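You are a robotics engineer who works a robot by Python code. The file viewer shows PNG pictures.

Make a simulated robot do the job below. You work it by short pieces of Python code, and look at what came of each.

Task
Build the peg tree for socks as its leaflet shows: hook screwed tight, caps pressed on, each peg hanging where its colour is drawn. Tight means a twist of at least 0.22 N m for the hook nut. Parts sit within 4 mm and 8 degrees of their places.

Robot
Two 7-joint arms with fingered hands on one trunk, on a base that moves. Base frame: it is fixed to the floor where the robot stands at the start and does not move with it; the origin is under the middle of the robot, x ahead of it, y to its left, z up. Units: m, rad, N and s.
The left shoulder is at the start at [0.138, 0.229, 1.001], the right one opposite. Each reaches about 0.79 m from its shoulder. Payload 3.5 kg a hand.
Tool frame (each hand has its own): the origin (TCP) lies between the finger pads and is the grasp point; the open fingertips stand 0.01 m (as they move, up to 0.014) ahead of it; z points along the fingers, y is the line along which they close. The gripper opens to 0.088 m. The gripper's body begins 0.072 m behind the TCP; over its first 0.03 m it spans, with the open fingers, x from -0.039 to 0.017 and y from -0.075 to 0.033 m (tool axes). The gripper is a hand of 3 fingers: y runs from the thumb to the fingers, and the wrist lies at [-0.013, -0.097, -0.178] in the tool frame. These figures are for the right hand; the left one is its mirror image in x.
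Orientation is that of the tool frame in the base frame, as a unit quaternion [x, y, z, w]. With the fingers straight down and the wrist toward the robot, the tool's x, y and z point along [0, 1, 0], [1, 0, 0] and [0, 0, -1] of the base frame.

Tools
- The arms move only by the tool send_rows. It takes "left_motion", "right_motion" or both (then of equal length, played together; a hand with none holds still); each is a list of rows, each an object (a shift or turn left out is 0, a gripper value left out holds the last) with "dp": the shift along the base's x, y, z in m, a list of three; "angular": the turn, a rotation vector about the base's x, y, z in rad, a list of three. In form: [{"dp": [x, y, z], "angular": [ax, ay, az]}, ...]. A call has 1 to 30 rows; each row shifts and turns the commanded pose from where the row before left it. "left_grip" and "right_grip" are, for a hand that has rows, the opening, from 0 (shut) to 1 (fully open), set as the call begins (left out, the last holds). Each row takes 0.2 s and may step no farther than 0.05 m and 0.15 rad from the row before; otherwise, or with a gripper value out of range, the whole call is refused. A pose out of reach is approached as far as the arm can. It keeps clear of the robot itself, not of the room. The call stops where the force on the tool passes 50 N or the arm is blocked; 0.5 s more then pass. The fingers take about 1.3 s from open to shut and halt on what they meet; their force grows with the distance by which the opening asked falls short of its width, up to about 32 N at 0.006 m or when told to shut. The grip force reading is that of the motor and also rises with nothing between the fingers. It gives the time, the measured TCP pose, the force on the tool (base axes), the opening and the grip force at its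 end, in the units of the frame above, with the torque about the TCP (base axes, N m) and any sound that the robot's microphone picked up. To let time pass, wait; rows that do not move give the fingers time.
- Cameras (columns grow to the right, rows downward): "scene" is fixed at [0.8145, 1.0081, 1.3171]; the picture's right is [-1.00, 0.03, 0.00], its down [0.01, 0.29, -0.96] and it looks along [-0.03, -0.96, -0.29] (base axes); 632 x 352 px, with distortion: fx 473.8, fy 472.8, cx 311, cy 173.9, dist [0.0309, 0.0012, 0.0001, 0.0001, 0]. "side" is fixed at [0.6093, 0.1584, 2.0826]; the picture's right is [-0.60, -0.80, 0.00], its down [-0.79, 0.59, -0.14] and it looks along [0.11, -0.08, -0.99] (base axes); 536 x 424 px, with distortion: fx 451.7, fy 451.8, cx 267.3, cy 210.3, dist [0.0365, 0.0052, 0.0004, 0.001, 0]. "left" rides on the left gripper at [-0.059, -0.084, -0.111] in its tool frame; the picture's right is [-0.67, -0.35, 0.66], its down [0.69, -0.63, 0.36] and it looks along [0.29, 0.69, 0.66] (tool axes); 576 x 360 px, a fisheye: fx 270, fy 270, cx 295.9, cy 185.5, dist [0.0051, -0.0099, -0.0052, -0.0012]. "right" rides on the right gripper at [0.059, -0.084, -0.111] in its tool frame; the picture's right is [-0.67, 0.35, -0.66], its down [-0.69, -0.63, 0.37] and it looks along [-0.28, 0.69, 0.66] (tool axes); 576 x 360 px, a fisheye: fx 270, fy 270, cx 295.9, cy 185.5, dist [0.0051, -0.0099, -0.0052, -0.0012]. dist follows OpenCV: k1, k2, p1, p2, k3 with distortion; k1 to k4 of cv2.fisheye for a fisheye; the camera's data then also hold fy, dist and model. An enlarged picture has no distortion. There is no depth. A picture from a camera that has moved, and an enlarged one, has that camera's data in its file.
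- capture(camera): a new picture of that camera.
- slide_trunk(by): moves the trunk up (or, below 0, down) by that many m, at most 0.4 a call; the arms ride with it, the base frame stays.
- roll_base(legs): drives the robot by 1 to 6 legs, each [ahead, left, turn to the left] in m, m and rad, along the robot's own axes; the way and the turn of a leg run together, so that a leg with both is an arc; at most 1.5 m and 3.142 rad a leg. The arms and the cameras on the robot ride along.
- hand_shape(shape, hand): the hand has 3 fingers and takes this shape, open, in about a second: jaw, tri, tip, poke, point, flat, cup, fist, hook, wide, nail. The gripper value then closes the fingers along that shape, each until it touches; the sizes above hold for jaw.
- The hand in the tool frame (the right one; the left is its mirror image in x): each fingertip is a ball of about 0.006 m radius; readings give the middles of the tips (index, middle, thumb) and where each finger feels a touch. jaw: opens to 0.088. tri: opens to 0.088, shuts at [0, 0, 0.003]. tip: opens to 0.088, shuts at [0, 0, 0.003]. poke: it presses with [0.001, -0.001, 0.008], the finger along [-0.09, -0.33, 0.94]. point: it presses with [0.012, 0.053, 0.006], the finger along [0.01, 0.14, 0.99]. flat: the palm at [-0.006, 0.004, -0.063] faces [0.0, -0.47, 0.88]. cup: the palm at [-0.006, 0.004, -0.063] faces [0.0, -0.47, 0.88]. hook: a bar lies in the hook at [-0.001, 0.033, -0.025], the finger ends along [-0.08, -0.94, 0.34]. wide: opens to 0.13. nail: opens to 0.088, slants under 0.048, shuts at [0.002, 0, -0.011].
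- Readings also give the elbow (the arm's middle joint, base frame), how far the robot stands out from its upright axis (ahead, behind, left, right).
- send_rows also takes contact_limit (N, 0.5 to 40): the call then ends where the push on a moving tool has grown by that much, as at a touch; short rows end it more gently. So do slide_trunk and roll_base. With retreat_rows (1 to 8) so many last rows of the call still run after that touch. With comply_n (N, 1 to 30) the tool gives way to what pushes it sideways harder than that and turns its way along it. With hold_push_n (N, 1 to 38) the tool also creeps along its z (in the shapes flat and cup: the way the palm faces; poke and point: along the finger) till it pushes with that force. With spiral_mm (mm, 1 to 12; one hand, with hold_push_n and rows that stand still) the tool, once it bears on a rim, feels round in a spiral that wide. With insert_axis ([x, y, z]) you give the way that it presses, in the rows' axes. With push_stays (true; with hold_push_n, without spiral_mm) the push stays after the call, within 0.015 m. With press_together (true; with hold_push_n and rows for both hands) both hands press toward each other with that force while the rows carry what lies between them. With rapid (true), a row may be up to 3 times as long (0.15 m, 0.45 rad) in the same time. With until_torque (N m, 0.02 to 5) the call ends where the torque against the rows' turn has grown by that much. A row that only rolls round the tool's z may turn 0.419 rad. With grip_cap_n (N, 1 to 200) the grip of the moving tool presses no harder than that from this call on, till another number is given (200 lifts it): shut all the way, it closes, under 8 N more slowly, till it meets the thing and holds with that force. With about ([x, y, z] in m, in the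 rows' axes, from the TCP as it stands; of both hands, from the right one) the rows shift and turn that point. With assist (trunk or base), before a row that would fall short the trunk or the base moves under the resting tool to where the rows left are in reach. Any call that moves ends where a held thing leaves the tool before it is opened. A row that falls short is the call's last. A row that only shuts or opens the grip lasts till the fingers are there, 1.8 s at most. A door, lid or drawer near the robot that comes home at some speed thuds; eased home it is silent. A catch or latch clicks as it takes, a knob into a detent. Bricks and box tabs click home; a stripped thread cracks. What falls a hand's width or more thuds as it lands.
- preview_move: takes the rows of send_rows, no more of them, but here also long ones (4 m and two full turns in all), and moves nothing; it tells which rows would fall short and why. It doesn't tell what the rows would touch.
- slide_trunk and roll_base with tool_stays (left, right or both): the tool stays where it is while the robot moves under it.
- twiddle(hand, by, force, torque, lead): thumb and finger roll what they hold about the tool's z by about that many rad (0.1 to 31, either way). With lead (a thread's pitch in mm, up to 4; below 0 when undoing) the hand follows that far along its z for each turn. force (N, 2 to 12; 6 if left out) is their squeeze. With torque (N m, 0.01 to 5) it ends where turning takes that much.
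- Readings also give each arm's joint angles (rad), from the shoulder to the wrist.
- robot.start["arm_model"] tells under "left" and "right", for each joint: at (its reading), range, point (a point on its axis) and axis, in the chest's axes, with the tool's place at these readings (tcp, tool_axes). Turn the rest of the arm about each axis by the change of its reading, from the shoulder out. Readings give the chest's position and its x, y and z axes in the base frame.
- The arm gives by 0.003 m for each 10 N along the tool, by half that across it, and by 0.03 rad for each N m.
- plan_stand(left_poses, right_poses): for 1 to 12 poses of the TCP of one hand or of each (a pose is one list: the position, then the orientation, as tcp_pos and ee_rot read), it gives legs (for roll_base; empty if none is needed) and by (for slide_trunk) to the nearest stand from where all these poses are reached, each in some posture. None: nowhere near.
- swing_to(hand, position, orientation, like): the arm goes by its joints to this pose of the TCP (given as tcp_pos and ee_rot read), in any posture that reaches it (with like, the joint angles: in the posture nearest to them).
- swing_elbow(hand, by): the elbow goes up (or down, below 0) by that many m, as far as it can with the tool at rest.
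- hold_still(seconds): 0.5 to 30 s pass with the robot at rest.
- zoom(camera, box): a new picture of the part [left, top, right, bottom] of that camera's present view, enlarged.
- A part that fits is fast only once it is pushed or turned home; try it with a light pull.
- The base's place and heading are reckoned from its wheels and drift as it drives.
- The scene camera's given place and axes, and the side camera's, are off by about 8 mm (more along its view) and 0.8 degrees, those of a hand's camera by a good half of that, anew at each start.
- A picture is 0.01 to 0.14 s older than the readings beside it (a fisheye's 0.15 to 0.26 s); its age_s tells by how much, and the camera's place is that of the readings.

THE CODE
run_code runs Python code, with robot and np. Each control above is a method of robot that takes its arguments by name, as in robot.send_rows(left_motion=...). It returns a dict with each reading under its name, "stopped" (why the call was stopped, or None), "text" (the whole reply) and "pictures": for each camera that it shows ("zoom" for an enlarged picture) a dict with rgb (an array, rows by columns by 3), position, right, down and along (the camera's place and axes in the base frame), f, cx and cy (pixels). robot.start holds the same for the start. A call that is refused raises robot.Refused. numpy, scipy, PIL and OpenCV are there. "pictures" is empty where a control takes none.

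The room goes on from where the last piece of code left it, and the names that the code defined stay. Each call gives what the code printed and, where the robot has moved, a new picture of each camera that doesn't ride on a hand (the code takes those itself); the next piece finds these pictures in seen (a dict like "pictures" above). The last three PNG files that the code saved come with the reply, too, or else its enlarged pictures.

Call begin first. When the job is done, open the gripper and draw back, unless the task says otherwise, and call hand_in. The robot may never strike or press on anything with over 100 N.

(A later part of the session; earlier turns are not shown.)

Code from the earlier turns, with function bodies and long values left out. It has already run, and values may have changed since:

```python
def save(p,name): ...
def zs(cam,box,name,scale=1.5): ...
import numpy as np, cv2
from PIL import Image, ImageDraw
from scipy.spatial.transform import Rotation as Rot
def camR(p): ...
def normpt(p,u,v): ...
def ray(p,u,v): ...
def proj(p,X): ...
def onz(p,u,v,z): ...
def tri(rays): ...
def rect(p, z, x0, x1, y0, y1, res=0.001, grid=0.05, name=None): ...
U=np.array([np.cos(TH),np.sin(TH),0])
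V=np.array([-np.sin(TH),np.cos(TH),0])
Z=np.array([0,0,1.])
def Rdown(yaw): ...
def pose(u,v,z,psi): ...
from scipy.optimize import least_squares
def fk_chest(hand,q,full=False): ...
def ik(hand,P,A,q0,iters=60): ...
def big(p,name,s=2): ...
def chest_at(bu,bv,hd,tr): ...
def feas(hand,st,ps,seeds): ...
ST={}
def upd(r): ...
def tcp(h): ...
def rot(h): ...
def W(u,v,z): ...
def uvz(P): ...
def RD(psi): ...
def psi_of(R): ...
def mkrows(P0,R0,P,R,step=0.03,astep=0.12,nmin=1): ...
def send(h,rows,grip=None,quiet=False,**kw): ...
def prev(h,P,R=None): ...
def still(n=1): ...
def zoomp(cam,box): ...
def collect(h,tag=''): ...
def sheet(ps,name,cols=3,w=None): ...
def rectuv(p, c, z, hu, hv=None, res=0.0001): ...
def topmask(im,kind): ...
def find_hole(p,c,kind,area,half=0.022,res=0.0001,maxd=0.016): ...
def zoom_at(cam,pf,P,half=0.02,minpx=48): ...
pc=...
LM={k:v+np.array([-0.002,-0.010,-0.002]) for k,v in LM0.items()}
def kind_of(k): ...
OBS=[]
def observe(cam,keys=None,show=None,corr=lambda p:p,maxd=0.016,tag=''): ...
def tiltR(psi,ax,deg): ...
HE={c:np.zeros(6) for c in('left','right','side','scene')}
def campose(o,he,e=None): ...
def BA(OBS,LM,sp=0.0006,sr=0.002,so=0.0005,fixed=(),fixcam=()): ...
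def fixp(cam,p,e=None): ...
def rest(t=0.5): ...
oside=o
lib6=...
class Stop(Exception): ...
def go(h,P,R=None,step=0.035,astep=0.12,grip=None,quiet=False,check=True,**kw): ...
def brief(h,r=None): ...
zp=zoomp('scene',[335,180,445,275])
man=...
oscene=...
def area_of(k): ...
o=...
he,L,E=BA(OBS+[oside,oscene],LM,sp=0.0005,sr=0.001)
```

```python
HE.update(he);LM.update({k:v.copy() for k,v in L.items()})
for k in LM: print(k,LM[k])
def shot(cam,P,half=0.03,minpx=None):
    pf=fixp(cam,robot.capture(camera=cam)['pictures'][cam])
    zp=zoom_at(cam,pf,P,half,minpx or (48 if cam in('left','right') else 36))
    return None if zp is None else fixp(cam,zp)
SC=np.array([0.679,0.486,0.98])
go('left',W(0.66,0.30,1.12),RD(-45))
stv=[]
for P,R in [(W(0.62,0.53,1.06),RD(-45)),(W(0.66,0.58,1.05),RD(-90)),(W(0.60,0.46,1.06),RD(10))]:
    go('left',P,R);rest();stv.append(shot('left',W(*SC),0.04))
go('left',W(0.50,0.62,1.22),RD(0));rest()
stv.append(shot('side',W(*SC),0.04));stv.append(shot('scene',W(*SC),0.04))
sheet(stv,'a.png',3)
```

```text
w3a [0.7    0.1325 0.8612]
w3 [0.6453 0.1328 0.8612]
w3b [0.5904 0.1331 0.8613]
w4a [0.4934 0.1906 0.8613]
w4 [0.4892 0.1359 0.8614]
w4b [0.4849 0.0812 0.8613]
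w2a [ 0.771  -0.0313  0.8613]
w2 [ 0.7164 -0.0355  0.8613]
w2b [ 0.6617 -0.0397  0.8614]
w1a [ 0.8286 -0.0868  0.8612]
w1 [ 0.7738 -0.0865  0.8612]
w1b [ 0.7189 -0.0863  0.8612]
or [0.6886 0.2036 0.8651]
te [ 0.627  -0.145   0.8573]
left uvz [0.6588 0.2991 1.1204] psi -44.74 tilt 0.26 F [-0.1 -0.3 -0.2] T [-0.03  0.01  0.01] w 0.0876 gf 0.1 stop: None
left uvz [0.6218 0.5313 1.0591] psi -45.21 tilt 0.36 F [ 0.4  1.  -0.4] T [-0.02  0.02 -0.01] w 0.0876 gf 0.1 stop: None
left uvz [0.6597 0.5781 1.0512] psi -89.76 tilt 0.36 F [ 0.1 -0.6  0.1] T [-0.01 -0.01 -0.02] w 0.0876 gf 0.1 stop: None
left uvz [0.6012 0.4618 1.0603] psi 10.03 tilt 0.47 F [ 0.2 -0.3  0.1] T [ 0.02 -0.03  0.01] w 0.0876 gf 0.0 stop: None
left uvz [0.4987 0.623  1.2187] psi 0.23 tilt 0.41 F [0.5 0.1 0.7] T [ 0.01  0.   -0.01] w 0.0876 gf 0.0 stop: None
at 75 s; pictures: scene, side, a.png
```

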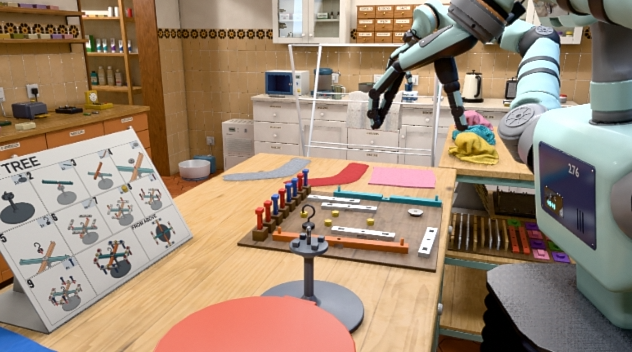

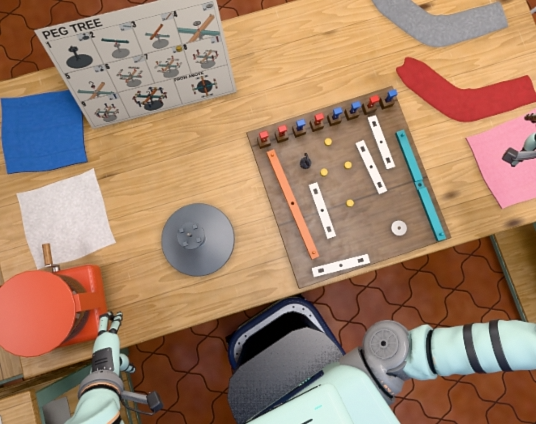

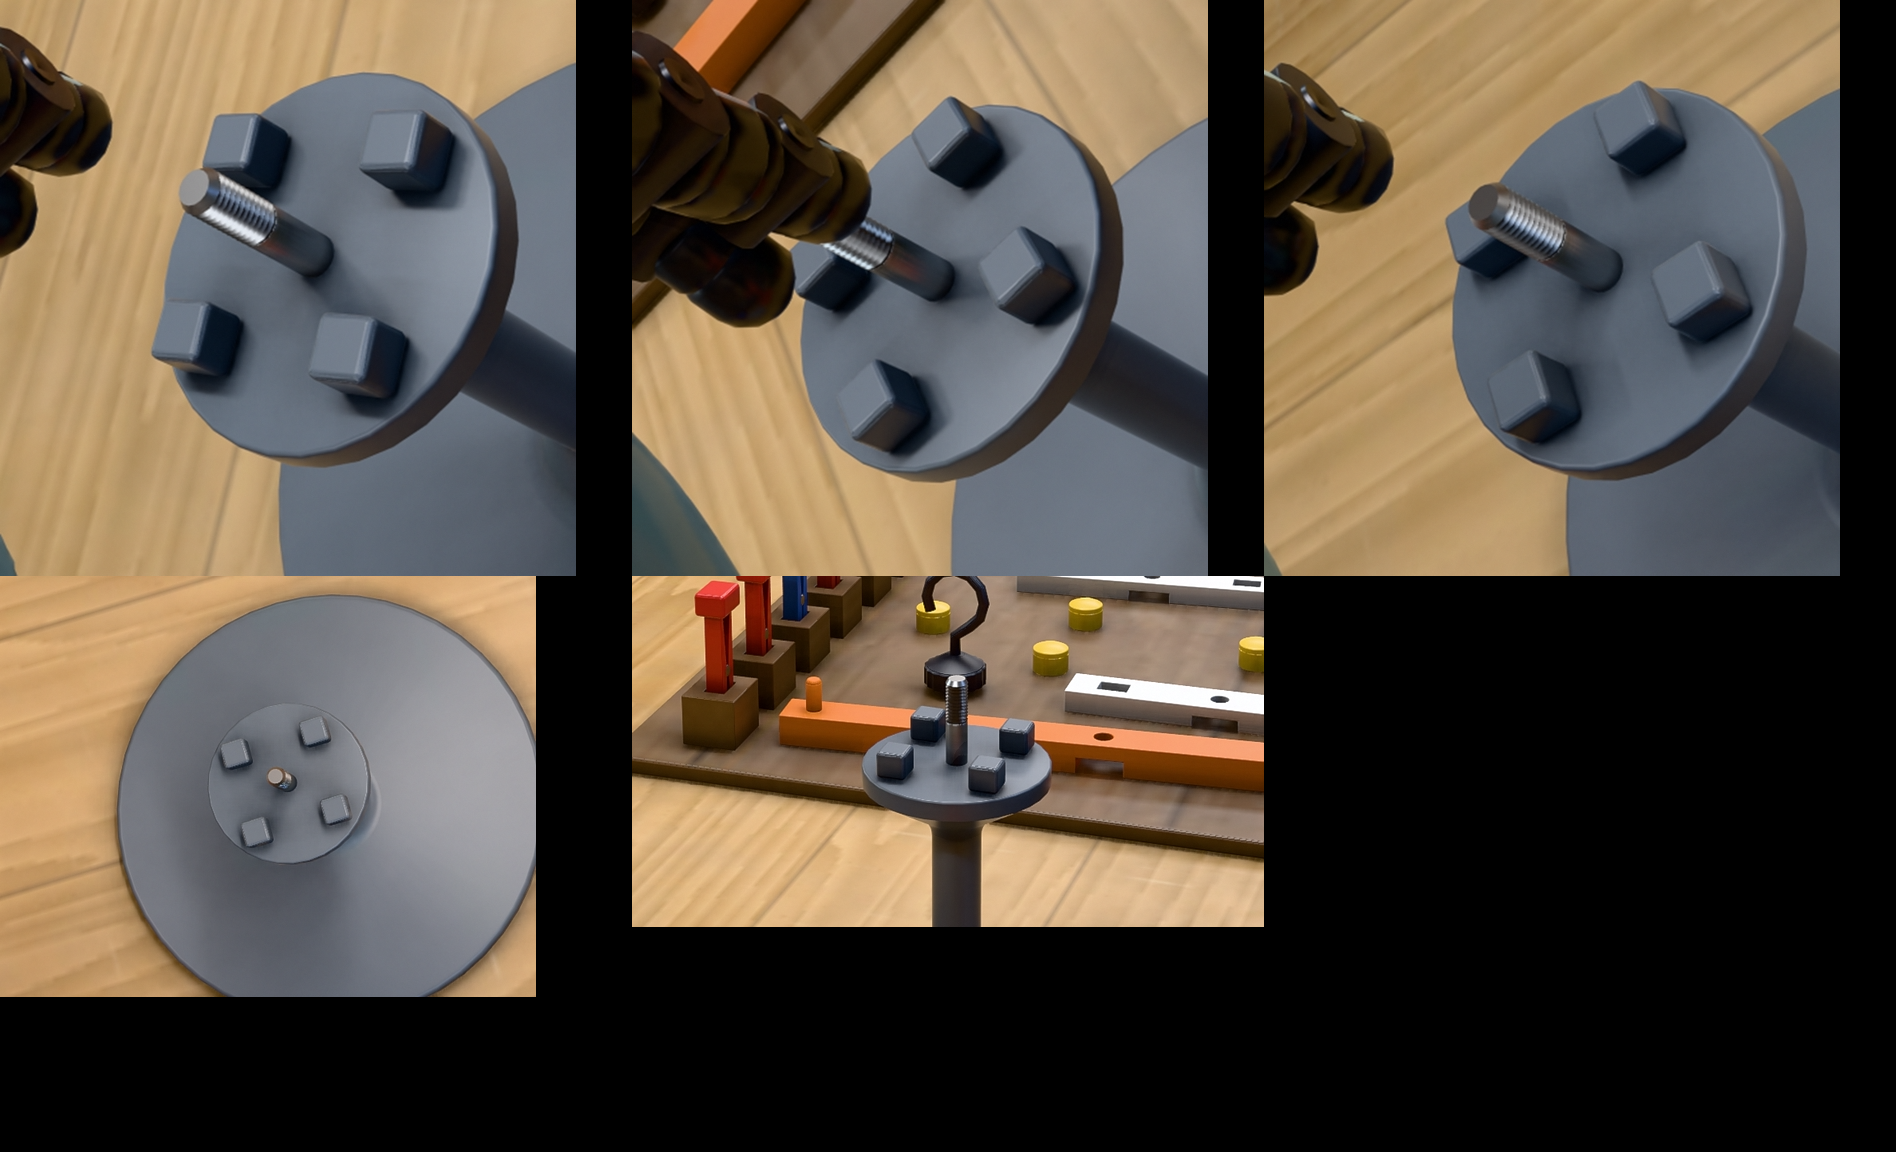

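```python
X,e=tri([ray(stv[0],195,190),ray(stv[2],223,205),ray(stv[3],275,200),ray(stv[4],324,102)]);print('stud top',uvz(X),e)
X2,e=tri([ray(stv[0],195,190),ray(stv[2],223,205)]);print(uvz(X2),e)
B=[]
for pts in [[(391,138),(313,129),(335,232),(385,148)],[(340,344),(383,270),(255,255),(355,185)],[(182,329),(233,396),(234,177),(263,172)]]:
    pass
# block tops seen by side and scene
for s,c in [((335,232),(385,148)),((255,255),(355,185)),((234,177),(263,172)),((314,154),(295,136))]:
    X,e=tri([ray(stv[3],*s),ray(stv[4],*c)]);B.append(uvz(X));print(uvz(X),e)
def gridim(p,c,z,h,res=0.0001,tick=0.005,lab=''):
    im,f=rectuv(p,c,z,h,res=res);im=np.ascontiguousarray(im);n=im.shape[0];m=(n-1)//2;s=int(round(tick/res))
    for a in range(m%s,n,s):
        for b in range(m%s,n,s):
            big_=(a==m or b==m)
            cv2.circle(im,(a,b),2 if big_ else 1,(0,255,0) if big_ else (255,0,255),-1)
    cv2.putText(im,lab,(5,20),0,0.6,(0,255,0),2)
    return Image.fromarray(im)
c=uvz(X2)
sheet([gridim(stv[i],c[:2],c[2],0.012,0.00005,0.002) for i in(0,2,3,4)],'a.png',4)
zb=np.mean([b[2] for b in B])
sheet([gridim(stv[i],c[:2],zb,0.04,0.000125,0.005) for i in(0,1,2,3)],'b.png',2)
```

```text
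stud top [0.6791 0.4786 1.004 ] [0.0004185524932374129, 0.00038707669689499454, 0.00015024307265214186, 0.00028940075207461725]
[0.6799 0.4787 1.0031] [2.8629722218283943e-05, 2.8629722218468118e-05]
[0.6612 0.4619 0.9822] [7.470965569349689e-05, 7.470965569349938e-05]
[0.6626 0.4961 0.9824] [0.00012191915943059612, 0.0001219191594307883]
[0.6965 0.4948 0.9822] [4.8374270794935596e-05, 4.837427079487444e-05]
[0.6953 0.4606 0.9819] [0.00017581420599643787, 0.00017581420599633674]
at 75 s; pictures: a.png, b.png
```

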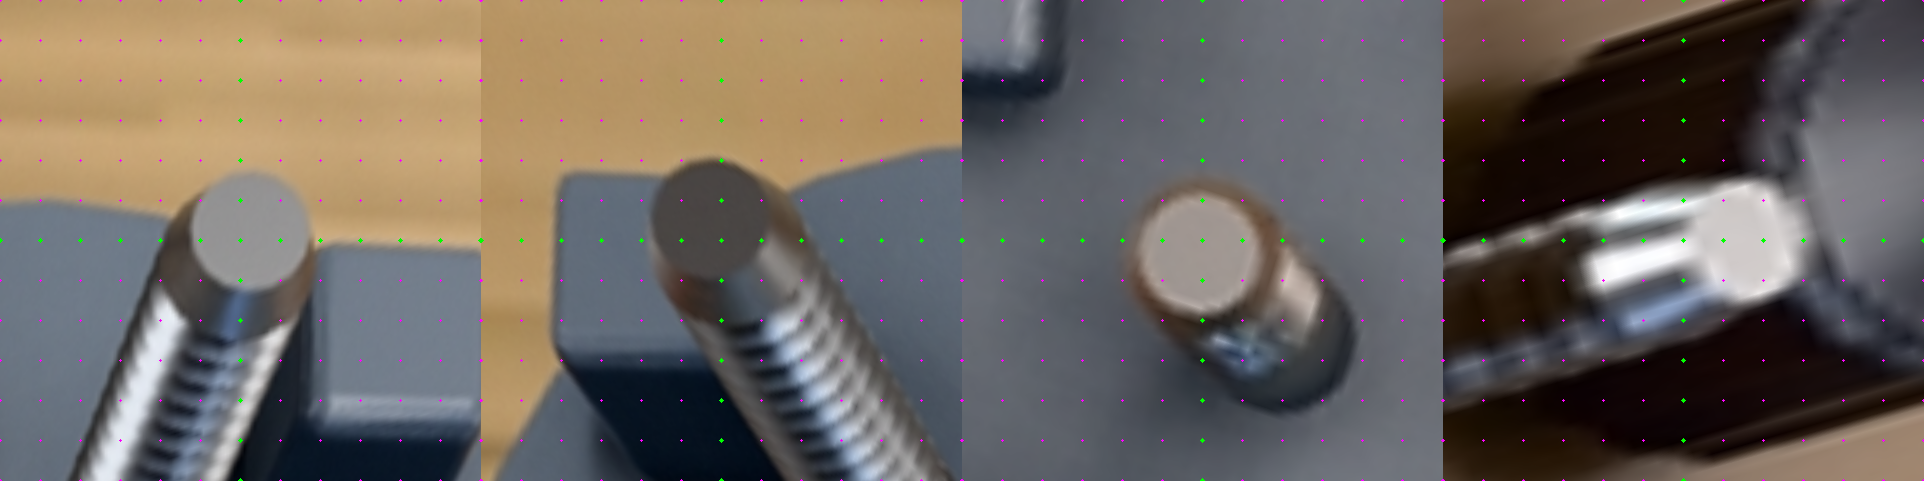

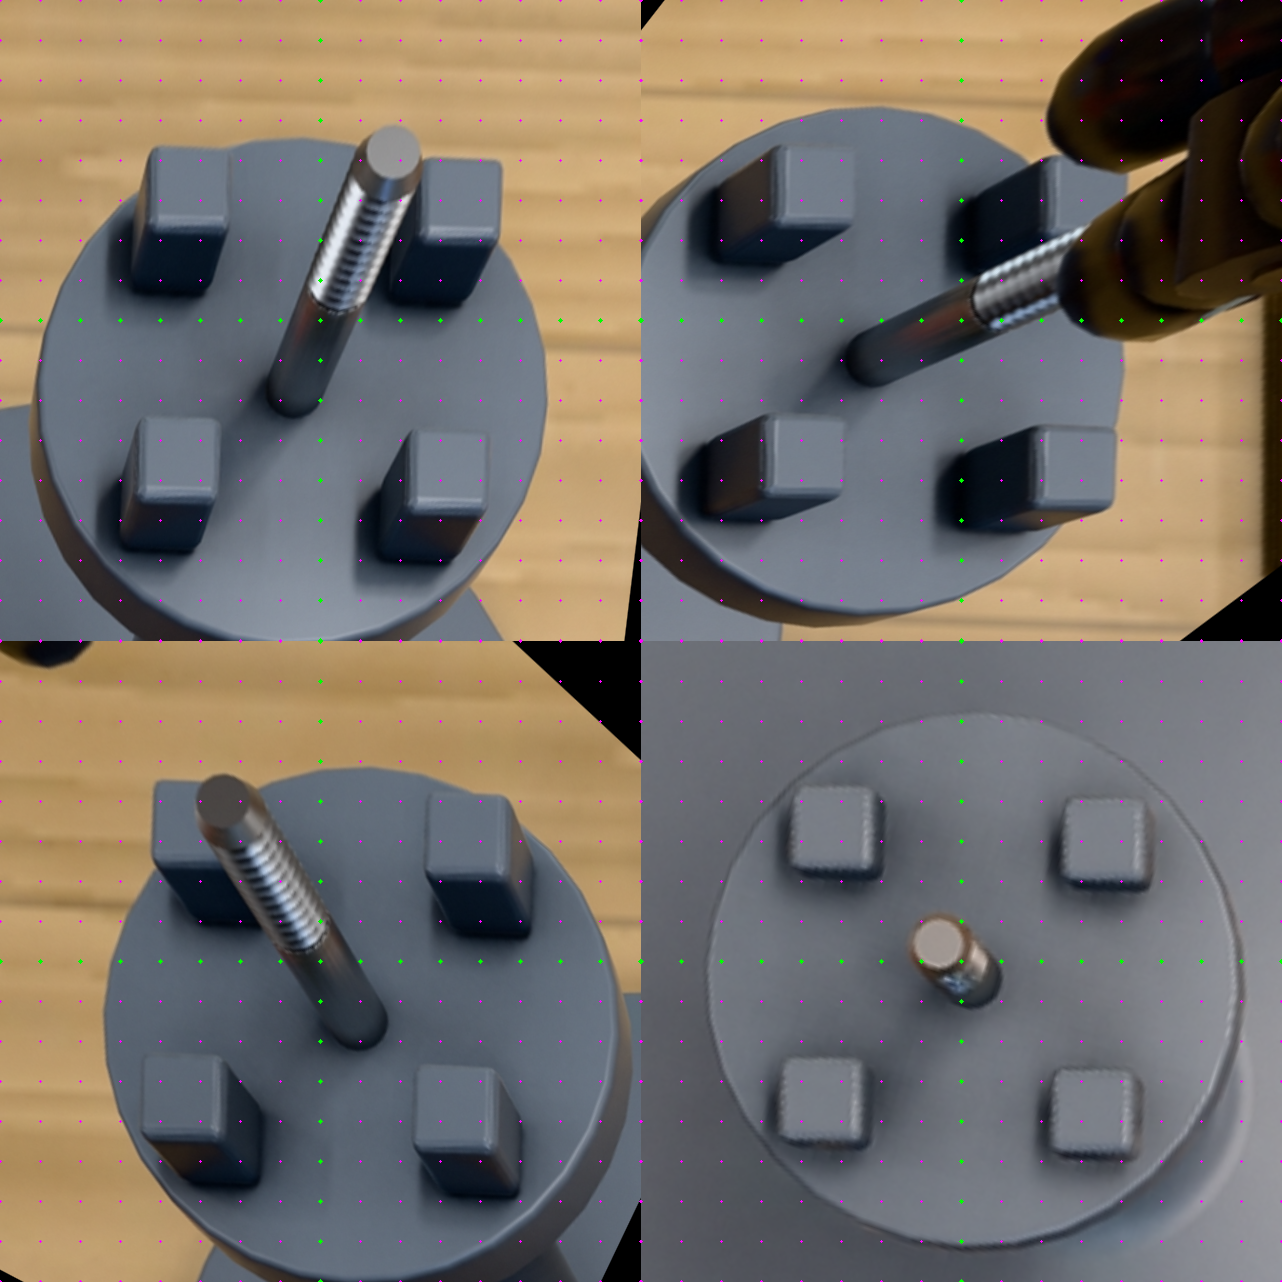

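```python
STUD=np.array([0.6793,0.4785,1.0043]);SYAW=-2.3;ZT=0.8492
def planeim(p,c,ex,ey,hx,hy,res=0.0001,tick=0.005,lab=''):
    # c,ex(right),ey(up) in uvz
    c=np.array(c,float);ex=np.array(ex,float);ey=np.array(ey,float)
    a=np.arange(-int(round(hx/res)),int(round(hx/res))+1)*res;b=-np.arange(-int(round(hy/res)),int(round(hy/res))+1)*res
    A,Bm=np.meshgrid(a,b);Q=c+A.reshape(-1,1)*ex+Bm.reshape(-1,1)*ey
    P=Q[:,:1]*U+Q[:,1:2]*V+Q[:,2:]*Z
    uv=proj(p,P).astype(np.float32)
    im=cv2.remap(np.asarray(p['rgb']).astype(np.uint8),uv[:,0].reshape(A.shape),uv[:,1].reshape(A.shape),cv2.INTER_CUBIC)
    s=int(round(tick/res));mx=len(a)//2;my=len(b)//2
    if tick:
      for x in range(mx%s,len(a),s):
        for y in range(my%s,len(b),s):
            g=(x==mx or y==my);cv2.circle(im,(x,y),2 if g else 1,(0,255,0) if g else (255,0,255),-1)
    cv2.putText(im,lab,(5,20),0,0.6,(0,255,0),2)
    return Image.fromarray(im)
pcs=fixp('side',dict(pc,rgb=None))
rough={'hook':((181,162),0.862),'c1':((226,120),0.862),'c2':((265,165),0.862),'c3':((218,179),0.862),'c4':((269,240),0.862),'wash':((364,289),0.86),'tp1':((372,107),0.88),'tp2':((446,301),0.88),'op1':((117,146),0.88),'op2':((198,338),0.88),'pg0':((99,107),0.92),'pg7':((351,26),0.92)}
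RG={k:uvz(onz(pcs,*uv,z)) for k,(uv,z) in rough.items()}
ims=[];ims2=[];SH={}
for k,c in RG.items():
    a=shot('side',W(*c));b=shot('scene',W(*c));SH[k]=(a,b);print(k,c)
    ims.append(gridim(a,c[:2],c[2],0.025,0.000125,0.005,k))
    ims2.append(planeim(b,c,(-1,0,0),(0,0,1),0.025,0.025,0.000125,0.005,k))
sheet(ims,'a.png',4);sheet(ims2,'b.png',4)
c=RG['hook'];sheet([planeim(SH['hook'][1],(c[0],c[1],ZT+0.04),(-1,0,0),(0,0,1),0.04,0.05,0.000125),planeim(SH['pg0'][1],(RG['pg0'][0],RG['pg0'][1],ZT+0.04),(-1,0,0),(0,0,1),0.04,0.05,0.000125)],'c.png',2)
```

```text
hook [0.7843 0.1336 0.862 ]
c1 [0.8217 0.0529 0.862 ]
c2 [0.7427 0.0228 0.862 ]
c3 [0.7447 0.0924 0.862 ]
c4 [0.6405 0.0542 0.862 ]
wash [ 0.5343 -0.0474  0.86  ]
tp1 [ 0.7701 -0.1435  0.88  ]
tp2 [ 0.4833 -0.141   0.88  ]
op1 [0.8303 0.2134 0.88  ]
op2 [0.5437 0.1953 0.88  ]
pg0 [0.8794 0.2233 0.92  ]
pg7 [ 0.8788 -0.1413  0.92  ]
at 75 s; pictures: a.png, b.png, c.png
```

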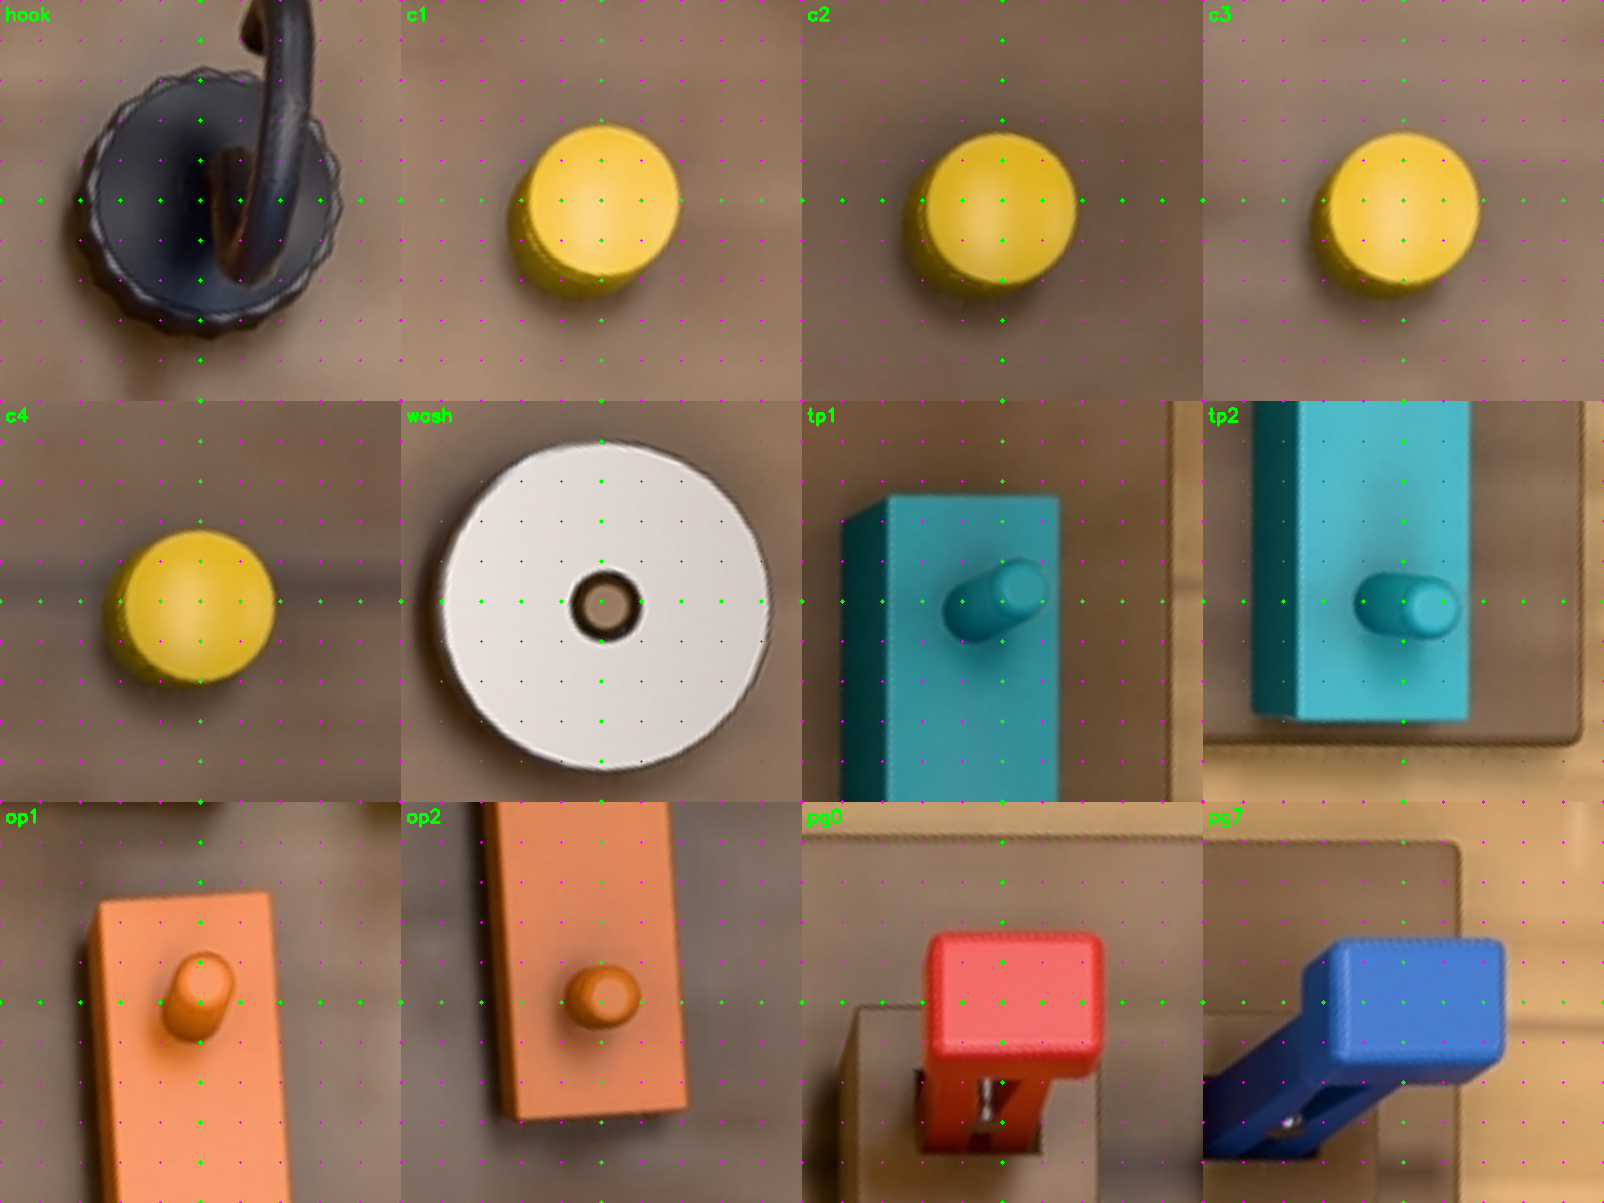

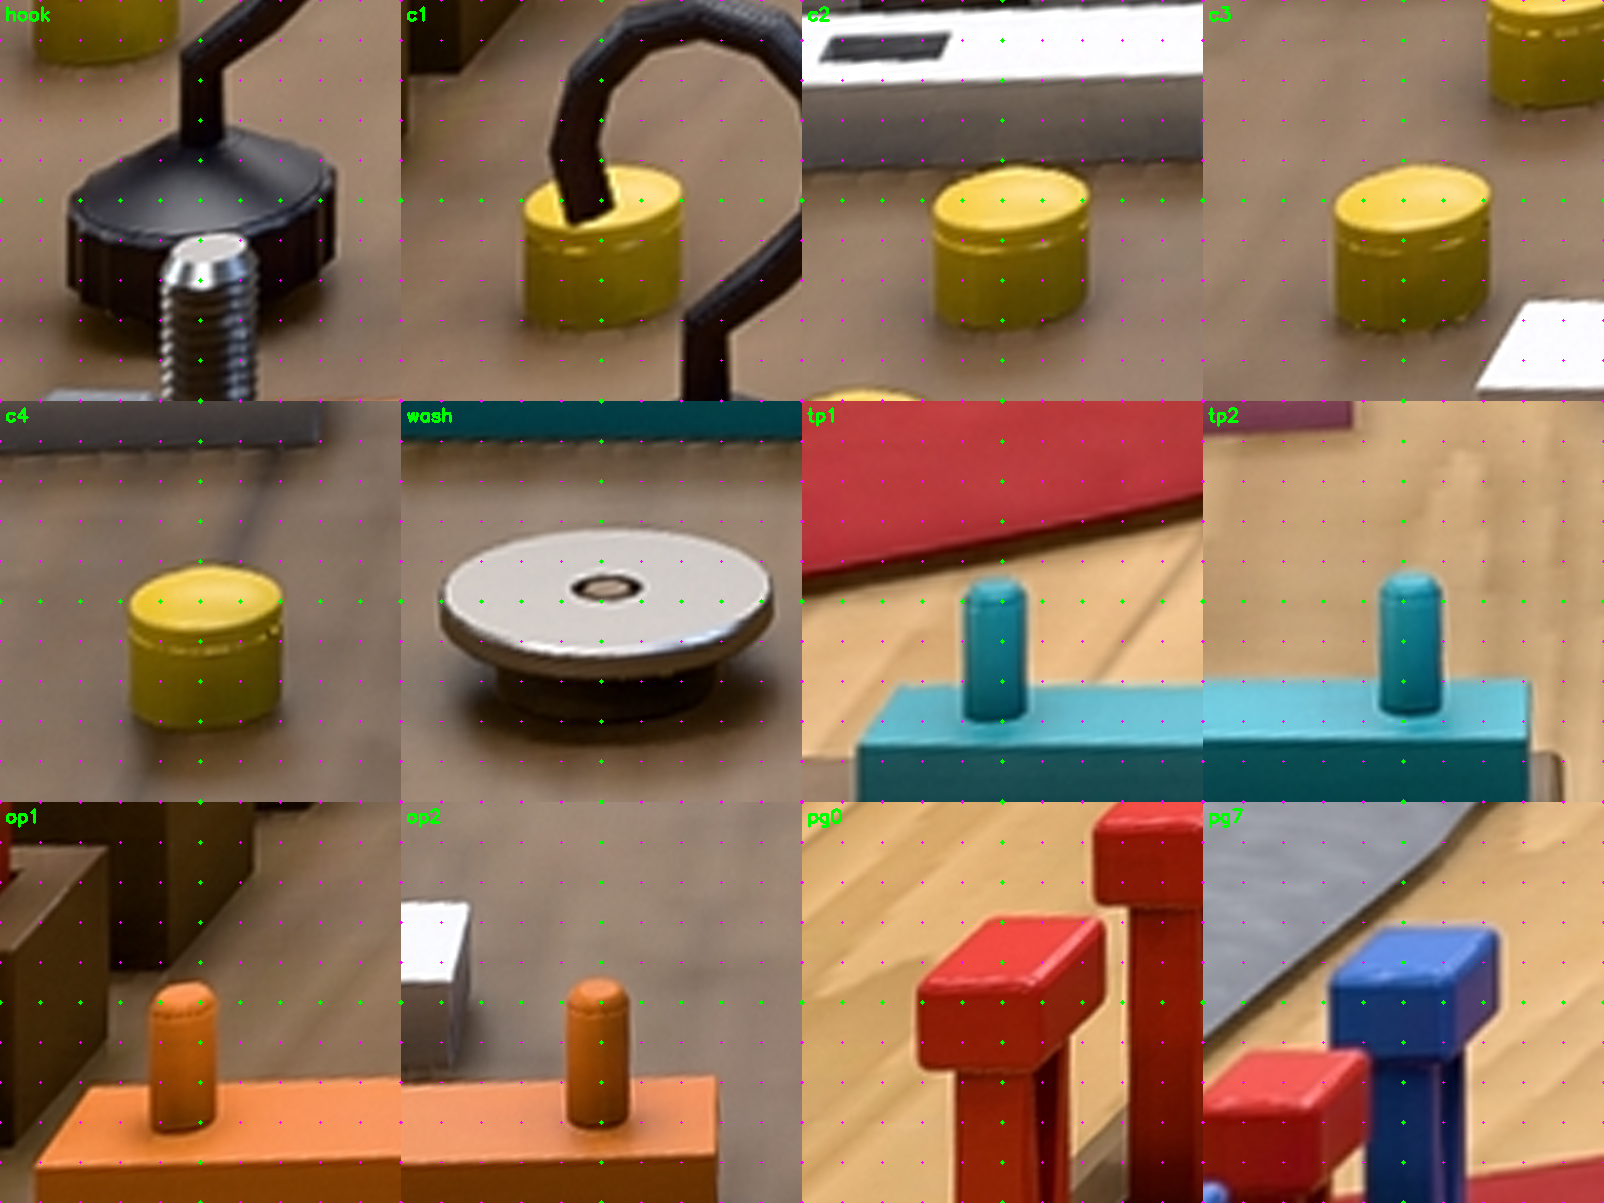

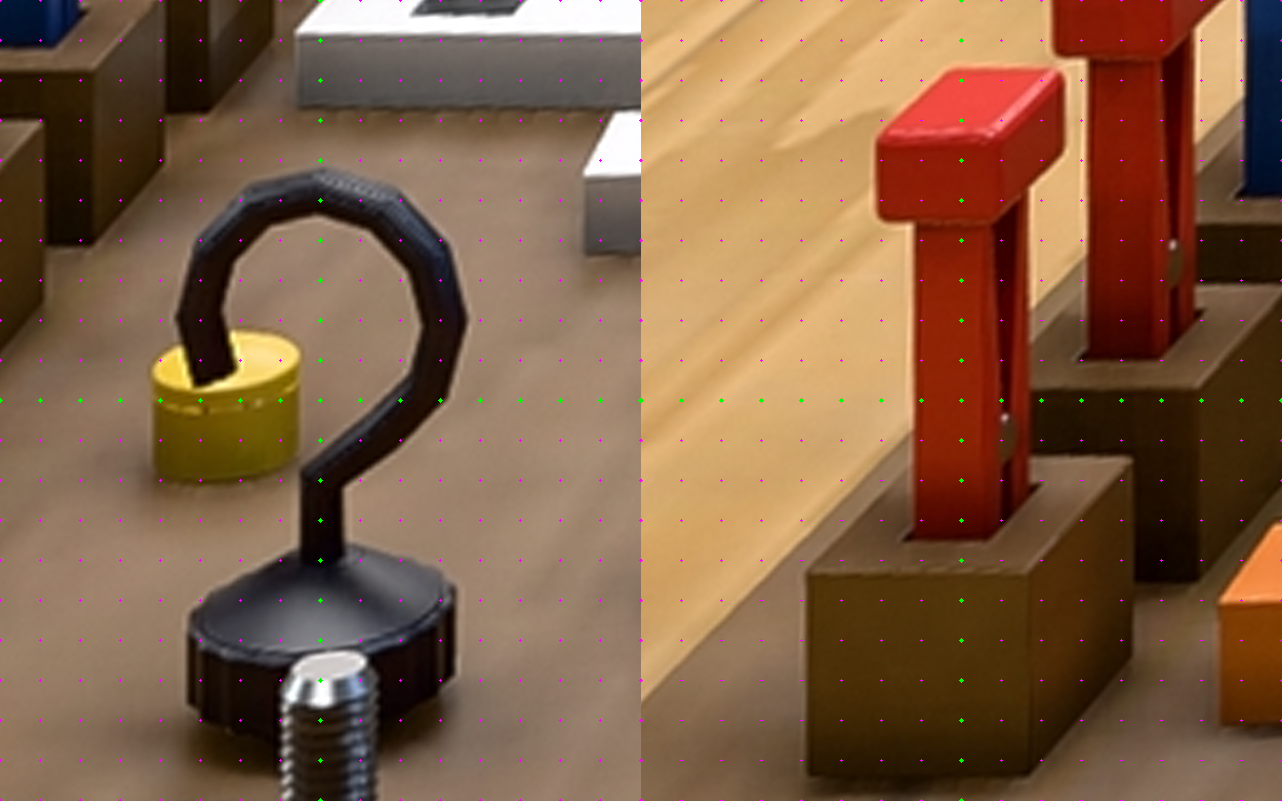

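```python
lib7='''
CMD={}
def sync(h): CMD[h]=(tcp(h),rot(h))
def addcmd(h,rows):
    P,R=CMD[h]
    for r in rows: P=P+np.array(r.get('dp',[0,0,0]));R=Rot.from_rotvec(r.get('angular',[0,0,0]))*R
    CMD[h]=(P,R)
def send(h,rows,grip=None,quiet=False,**kw):
    a={h+'_motion':rows}
    if grip is not None: a[h+'_grip']=float(grip)
    r=upd(robot.send_rows(**a,**kw))
    addcmd(h,rows)
    if r['stopped'] or 'out of reach' in r['text'] or any(k in kw for k in('hold_push_n','comply_n','about')) or np.linalg.norm(CMD[h][0]-tcp(h))>0.005: sync(h)
    if not quiet: brief(h,r)
    return r
def go(h,P,R=None,step=0.035,astep=0.12,grip=None,quiet=False,check=True,pad=0,**kw):
    R=CMD[h][1] if R is None else R
    rows=mkrows(CMD[h][0],CMD[h][1],P,R,step,astep)+still(pad)
    for i in range(0,len(rows),30):
        if check:
            t=robot.preview_move(**{h+'_motion':rows[i:i+30]})['text']
            if not t.startswith('every'): raise Stop(t)
        r=send(h,rows[i:i+30],grip=grip,quiet=True,**kw)
        if r['stopped']: break
    if not quiet or r['stopped'] or 'out of reach' in r['text']: brief(h,r)
    if r['stopped'] and 'contact_limit' not in kw: raise Stop(r['stopped'])
    return r
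def rel(h,du=0,dv=0,dz=0,dpsi=0,**kw):
    return go(h,CMD[h][0]+W(du,dv,dz),Rot.from_rotvec([0,0,np.radians(dpsi)])*CMD[h][1],**kw)
def grip(h,w,**kw):
    return send(h,still(1),grip=min(1,max(0,w/0.088)),**kw)
def shape(h,s):
    r=upd(robot.hand_shape(shape=s,hand=h));return r
'''
open('lib.py','a').write(lib7);exec(lib7)
sync('left');sync('right')
go('right',W(0.62,-0.10,1.08),RD(-90))
for s in('jaw','tip','nail','tri'):
    shape('right',s)
    for w in(0.06,0.045,0.035,0.025,0.015):
        grip('right',w,quiet=True);print(s,w,ST['right_grip_width'],ST['right_fingertips'])
shape('right','jaw')
for d in [(0.001,0,0),(0.001,0,0),(-0.001,0,0),(-0.001,0,0),(0,0.001,0),(0,0.001,0),(0,-0.002,0),(0,0,0)]:
    rel('right',*d,quiet=True,pad=2);print(d,(uvz(tcp('right'))-uvz(CMD['right'][0]))*1000)
```

```text
right uvz [ 0.6189 -0.0981  1.0807] psi -90.00 tilt 0.23 F [ 0.3  0.2 -0.7] T [ 0.    0.02 -0.01] w 0.0876 gf 0.1 stop: None
jaw 0.06 0.0601 [[0.005, 0.0365, 0.002], [-0.0093, 0.036, 0.0034], [0.0, -0.0372, 0.0036]]
jaw 0.045 0.0435 [[0.0054, 0.0279, 0.0039], [-0.0085, 0.0287, 0.0025], [0.0001, -0.0278, 0.0027]]
jaw 0.035 0.0318 [[0.0049, 0.0238, 0.0037], [-0.009, 0.0236, 0.0034], [0.0, -0.0228, 0.003]]
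jaw 0.025 0.0223 [[0.0049, 0.0186, 0.0025], [-0.009, 0.0182, 0.0025], [-0.0004, -0.0177, 0.0024]]
jaw 0.015 0.0147 [[0.005, 0.0115, 0.0021], [-0.0097, 0.0123, 0.0021], [-0.0005, -0.0092, 0.0005]]
tip 0.06 0.0542 [[-0.0004, 0.0309, 0.004], [-0.0075, -0.0029, -0.0402], [-0.0003, -0.0319, 0.0031]]
tip 0.045 0.0427 [[-0.0007, 0.028, 0.0035], [-0.0075, -0.0029, -0.0402], [0.0004, -0.0293, 0.0031]]
tip 0.035 0.0325 [[0.0005, 0.024, 0.0038], [-0.0063, -0.0031, -0.0389], [0.0001, -0.024, 0.0026]]
tip 0.025 0.0265 [[-0.0003, 0.019, 0.0025], [-0.0063, -0.0031, -0.0389], [-0.0001, -0.0176, 0.0015]]
tip 0.015 0.0105 [[0.0001, 0.0126, 0.0025], [-0.0067, -0.0028, -0.0396], [0.0, -0.0118, 0.0024]]
nail 0.06 0.0593 [[0.0001, 0.0351, -0.0042], [-0.007, -0.0031, -0.039], [0.0007, -0.0349, -0.0034]]
nail 0.045 0.0432 [[0.0004, 0.0281, -0.0111], [-0.0078, -0.0028, -0.0391], [0.0, -0.0295, -0.0112]]
nail 0.035 0.0343 [[0.0011, 0.0228, -0.0102], [-0.0078, -0.0028, -0.0391], [0.0008, -0.0235, -0.0126]]
nail 0.025 0.0247 [[0.0018, 0.0179, -0.0106], [-0.0078, -0.0028, -0.0391], [0.0016, -0.0192, -0.0116]]
nail 0.015 0.0125 [[0.0023, 0.0134, -0.0095], [-0.0078, -0.0028, -0.0391], [0.0023, -0.014, -0.0111]]
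tri 0.06 0.0598 [[0.0067, 0.0361, 0.0032], [-0.0068, 0.036, 0.0037], [0.0, -0.0361, 0.0027]]
tri 0.045 0.0423 [[0.0074, 0.027, 0.0032], [-0.0066, 0.028, 0.0025], [-0.0004, -0.028, 0.0037]]
tri 0.035 0.0336 [[0.007, 0.0222, 0.0029], [-0.0069, 0.0231, 0.0031], [0.0006, -0.0213, 0.0017]]
tri 0.025 0.0257 [[0.0069, 0.0178, 0.0033], [-0.007, 0.0184, 0.0034], [0.0, -0.0169, 0.0026]]
tri 0.015 0.0161 [[0.0072, 0.0125, 0.0024], [-0.0069, 0.0133, 0.0034], [-0.0002, -0.0139, 0.0017]]
(0.001, 0, 0) [ 1.2584 -0.9195  1.2   ]
(0.001, 0, 0) [ 2.2828 -0.6713  0.3   ]
(-0.001, 0, 0) [1.6426 1.1034 0.9   ]
(-0.001, 0, 0) [2.5141 0.2183 0.2   ]
(0, 0.001, 0) [1.7919 1.402  0.4   ]
(0, 0.001, 0) [1.8233 0.307  0.5   ]
(0, -0.002, 0) [ 1.8823  0.536  -0.3   ]
(0, 0, 0) [ 1.8823  0.536  -0.4   ]
at 112 s; pictures: scene, side
```

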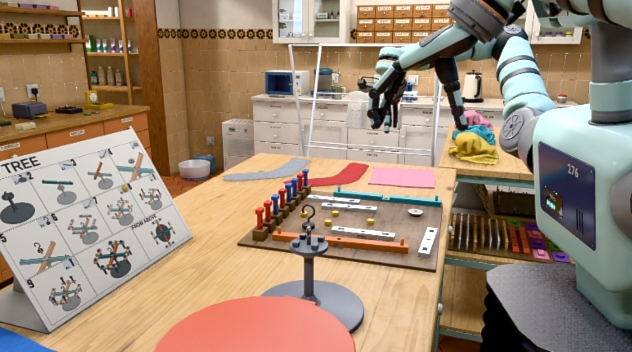

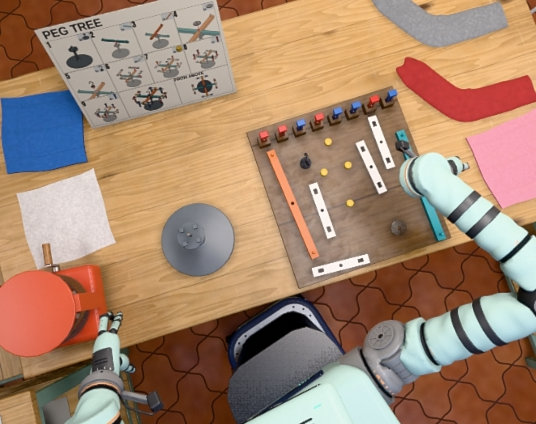

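```python
go('right',W(0.587,-0.145,0.93),RD(-90.2),grip=0.05/0.088);rest()
pf=fixp('right',robot.capture(camera='right')['pictures']['right']);uv=proj(pf,W(*LM['te']));box=[uv[0]-48,uv[1]-48,uv[0]+48,uv[1]+48]
p0=fixp('right',zoomp('right',box));c0=uvz(CMD['right'][0]);t0=uvz(tcp('right'))
q0=find_hole(p0,LM['te'],'teal',76)[0][0];print('hole by reading',q0-LM['te'])
for d in [(0.001,0,0),(0.001,0,0),(-0.001,0,0),(-0.001,0,0),(0,0.001,0),(0,0.001,0),(0,-0.001,0),(0,-0.0005,0),(0,-0.0005,0),(0,0,0)]:
    rel('right',*d,quiet=True,pad=2)
    p=zoomp('right',box);pp=dict(p0);pp['rgb']=p['rgb']
    q=find_hole(pp,LM['te'],'teal',76)[0][0]
    print('cmd',(uvz(CMD['right'][0])-c0)*1000,'vision',-(q-q0)*1000,'read',(uvz(tcp('right'))-t0)*1000)
big(pf,'a.png')
```

```text
right uvz [ 0.5897 -0.1429  0.9289] psi -90.12 tilt 0.11 F [-0.4 -0.3 -0.6] T [-0.01 -0.01 -0.02] w 0.0503 gf 0.0 stop: None
hole by reading [-0.0005 -0.0006  0.    ]
cmd [1. 0. 0.] vision [ 0.4047 -0.8586 -0.    ] read [-0.6997 -1.706  -0.4   ]
cmd [ 2. -0.  0.] vision [ 1.6393 -1.33   -0.    ] read [ 0.9749 -2.3108 -0.4   ]
cmd [1. 0. 0.] vision [ 1.5756 -1.3778 -0.    ] read [ 1.0063 -2.4057 -0.3   ]
cmd [0. 0. 0.] vision [ 0.6781 -1.0594 -0.    ] read [-1.0488 -2.2428 -0.5   ]
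cmd [-0.  1.  0.] vision [ 0.4908 -0.9269 -0.    ] read [-1.143  -1.9579 -0.1   ]
cmd [0. 2. 0.] vision [ 0.1186  0.2713 -0.    ] read [-0.0987 -1.6125 -0.8   ]
cmd [-0.  1.  0.] vision [ 0.2333 -0.1984 -0.    ] read [-0.8575 -1.5475  0.4   ]
cmd [0.  0.5 0. ] vision [ 0.608  -0.9925 -0.    ] read [-0.7005 -2.0222 -0.7   ]
cmd [0. 0. 0.] vision [ 0.7842 -1.7601 -0.    ] read [-1.4907 -1.8622 -0.9   ]
cmd [0. 0. 0.] vision [ 0.7898 -1.7563 -0.    ] read [-1.4907 -1.8622 -0.9   ]
at 121 s; pictures: scene, side, a.png
```

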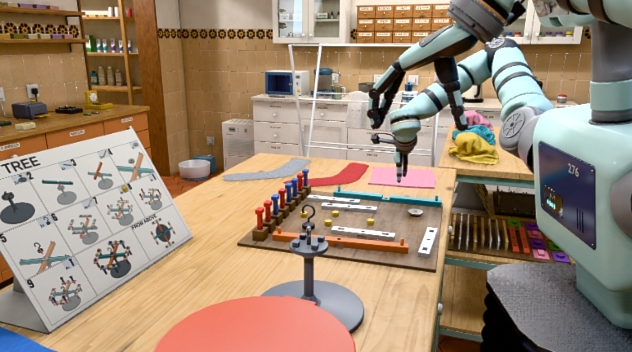

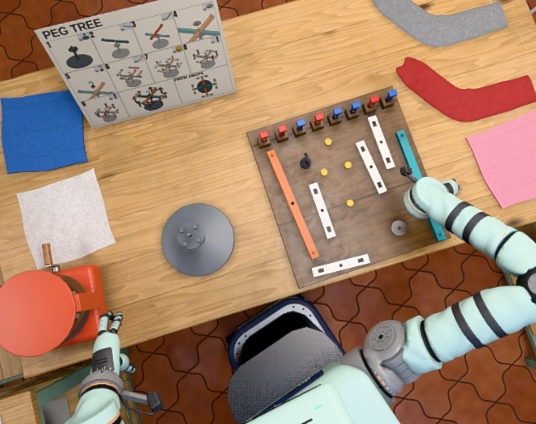

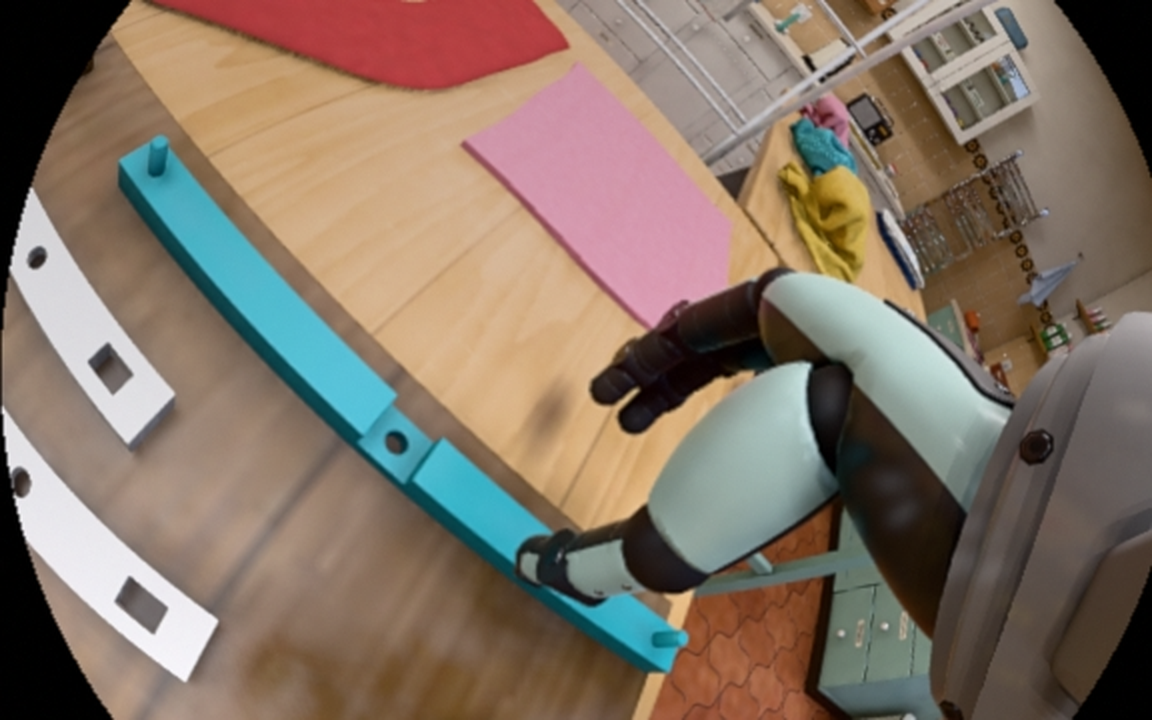

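```python
lib8='''
def blend(h,a=0.35):
    P,R=CMD[h];CMD[h]=(P+a*(tcp(h)-P),Rot.from_rotvec(a*(rot(h)*R.inv()).as_rotvec())*R)
_go0=go
def go(h,P,R=None,free=True,**kw):
    d=np.linalg.norm(np.array(P)-CMD[h][0])
    r=_go0(h,P,R,**kw)
    if free and d>0.02 and not r['stopped'] and 'contact_limit' not in kw: blend(h)
    return r
def down(h,dz,lim=3,step=0.002,**kw):
    n=int(np.ceil(abs(dz)/step));n=min(n,30)
    return send(h,[{'dp':[0,0,-dz/n]}]*n,contact_limit=lim,**kw)
'''
open('lib.py','a').write(lib8);exec(lib8)
CMD['right']=(CMD['right'][0]+W(0.0018,0.0002,-0.001),CMD['right'][1])
shape('right','tri');grip('right',0.042)
go('right',W(0.587,-0.1449,0.90),RD(-90.2))
go('right',W(0.587,-0.1449,0.872),RD(-90.2),step=0.01,pad=2)
r=down('right',0.018,3,0.0015)
print(r['text'])
a=shot('right',tcp('right'),0.05);b=shot('scene',tcp('right'),0.05)
sheet([a,b],'a.png',2)
```

```text
right uvz [ 0.5883 -0.1443  0.9285] psi -90.12 tilt 0.11 F [0.5 0.3 0.7] T [-0.02 -0.02 -0.02] w 0.0389 gf 0.0 stop: None
   >> left_mean force: [-0.06, -0.03, 0.16] | right_mean force: [-0.05, 0.2, 0.09]
right uvz [ 0.5867 -0.1472  0.9009] psi -90.12 tilt 0.11 F [0.9 0.4 0.2] T [-0.01 -0.    0.  ] w 0.0414 gf 0.1 stop: None
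right uvz [ 0.5868 -0.1455  0.8738] psi -90.12 tilt 0.23 F [-0.2 -0.3  4.9] T [ 0.12 -0.    0.  ] w 0.0415 gf 0.1 stop: None
   >> left_mean force: [0.23, -0.17, 0.07] | right_mean force: [0.18, -0.46, 3.59] | right_touch: [-, -, [0.0023, -0.0299, 0.0096]]
right uvz [ 0.5874 -0.1462  0.874 ] psi -90.00 tilt 0.36 F [ 0.9 -1.1  3. ] T [0.07 0.01 0.02] w 0.0419 gf 0.0 stop: stopped in row 3 (right hand): the force on the tool changed by as much as was asked; the commanded pose now lies on the row's line, as far along as the tool got
   >> right_touch: [-, -, [0.0036, -0.0311, 0.0106]] | stopped in row 3 (right hand): the force on the tool changed by as much as was asked; the commanded pose now lies on the row's line, as far along as the tool got
clock: 125.9
left_tcp_pos: [0.6684, 0.4351, 1.2188]
left_ee_rot: [0.809, 0.587, -0.002, 0.002]
left_force: [0.9, 0.1, 0.4]
left_ft_torque: [-0.01, 0.01, -0.02]
left_grip_width: 0.0876
left_gripper_force: 0.1
left_shape: jaw
left_fingertips: [[-0.0055, 0.0491, 0.002], [0.0093, 0.0497, 0.003], [-0.0002, -0.05, 0.0008]]
left_joint angles: [2.335, 1.546, -1.293, 2.147, 2.414, -1.763, 1.491]
left_elbow: [0.4893, 0.7328, 1.3019]
right_tcp_pos: [0.5118, -0.3232, 0.874]
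right_ee_rot: [0.987, -0.159, 0.003, -0.001]
right_force: [0.5, -1.3, 3.0]
right_ft_torque: [0.07, -0.01, 0.02]
right_grip_width: 0.0419
right_gripper_force: 0.0
right_shape: tri
right_fingertips: [[0.0076, 0.0268, 0.0035], [-0.007, 0.0269, 0.0023], [-0.0005, -0.0277, 0.003]]
right_touch: [-, -, [0.0036, -0.0311, 0.0106]]
right_joint angles: [0.627, 2.077, -1.107, 2.112, -2.403, 1.466, -1.159]
right_elbow: [0.3142, -0.2361, 1.2437]
right joints allow a turn about the tool's z of: [4.712, -2.967]
trunk travel left (down, up): [-0.203, 0.251]
robot x, y, heading: [0.2672, 0.2784, -0.069]
stands out: [0.456, 0.254, 0.531, 0.637]
chest position: [0.2896, 0.278, 1.1255]
chest axes: [[0.9833, -0.0688, -0.1686], [0.0699, 0.9976, 0.0005], [0.1681, -0.0123, 0.9857]]
stopped in row 3 (right hand): the force on the tool changed by as much as was asked; the commanded pose now lies on the row's line, as far along as the tool got
at 126 s; pictures: scene, side, a.png
```

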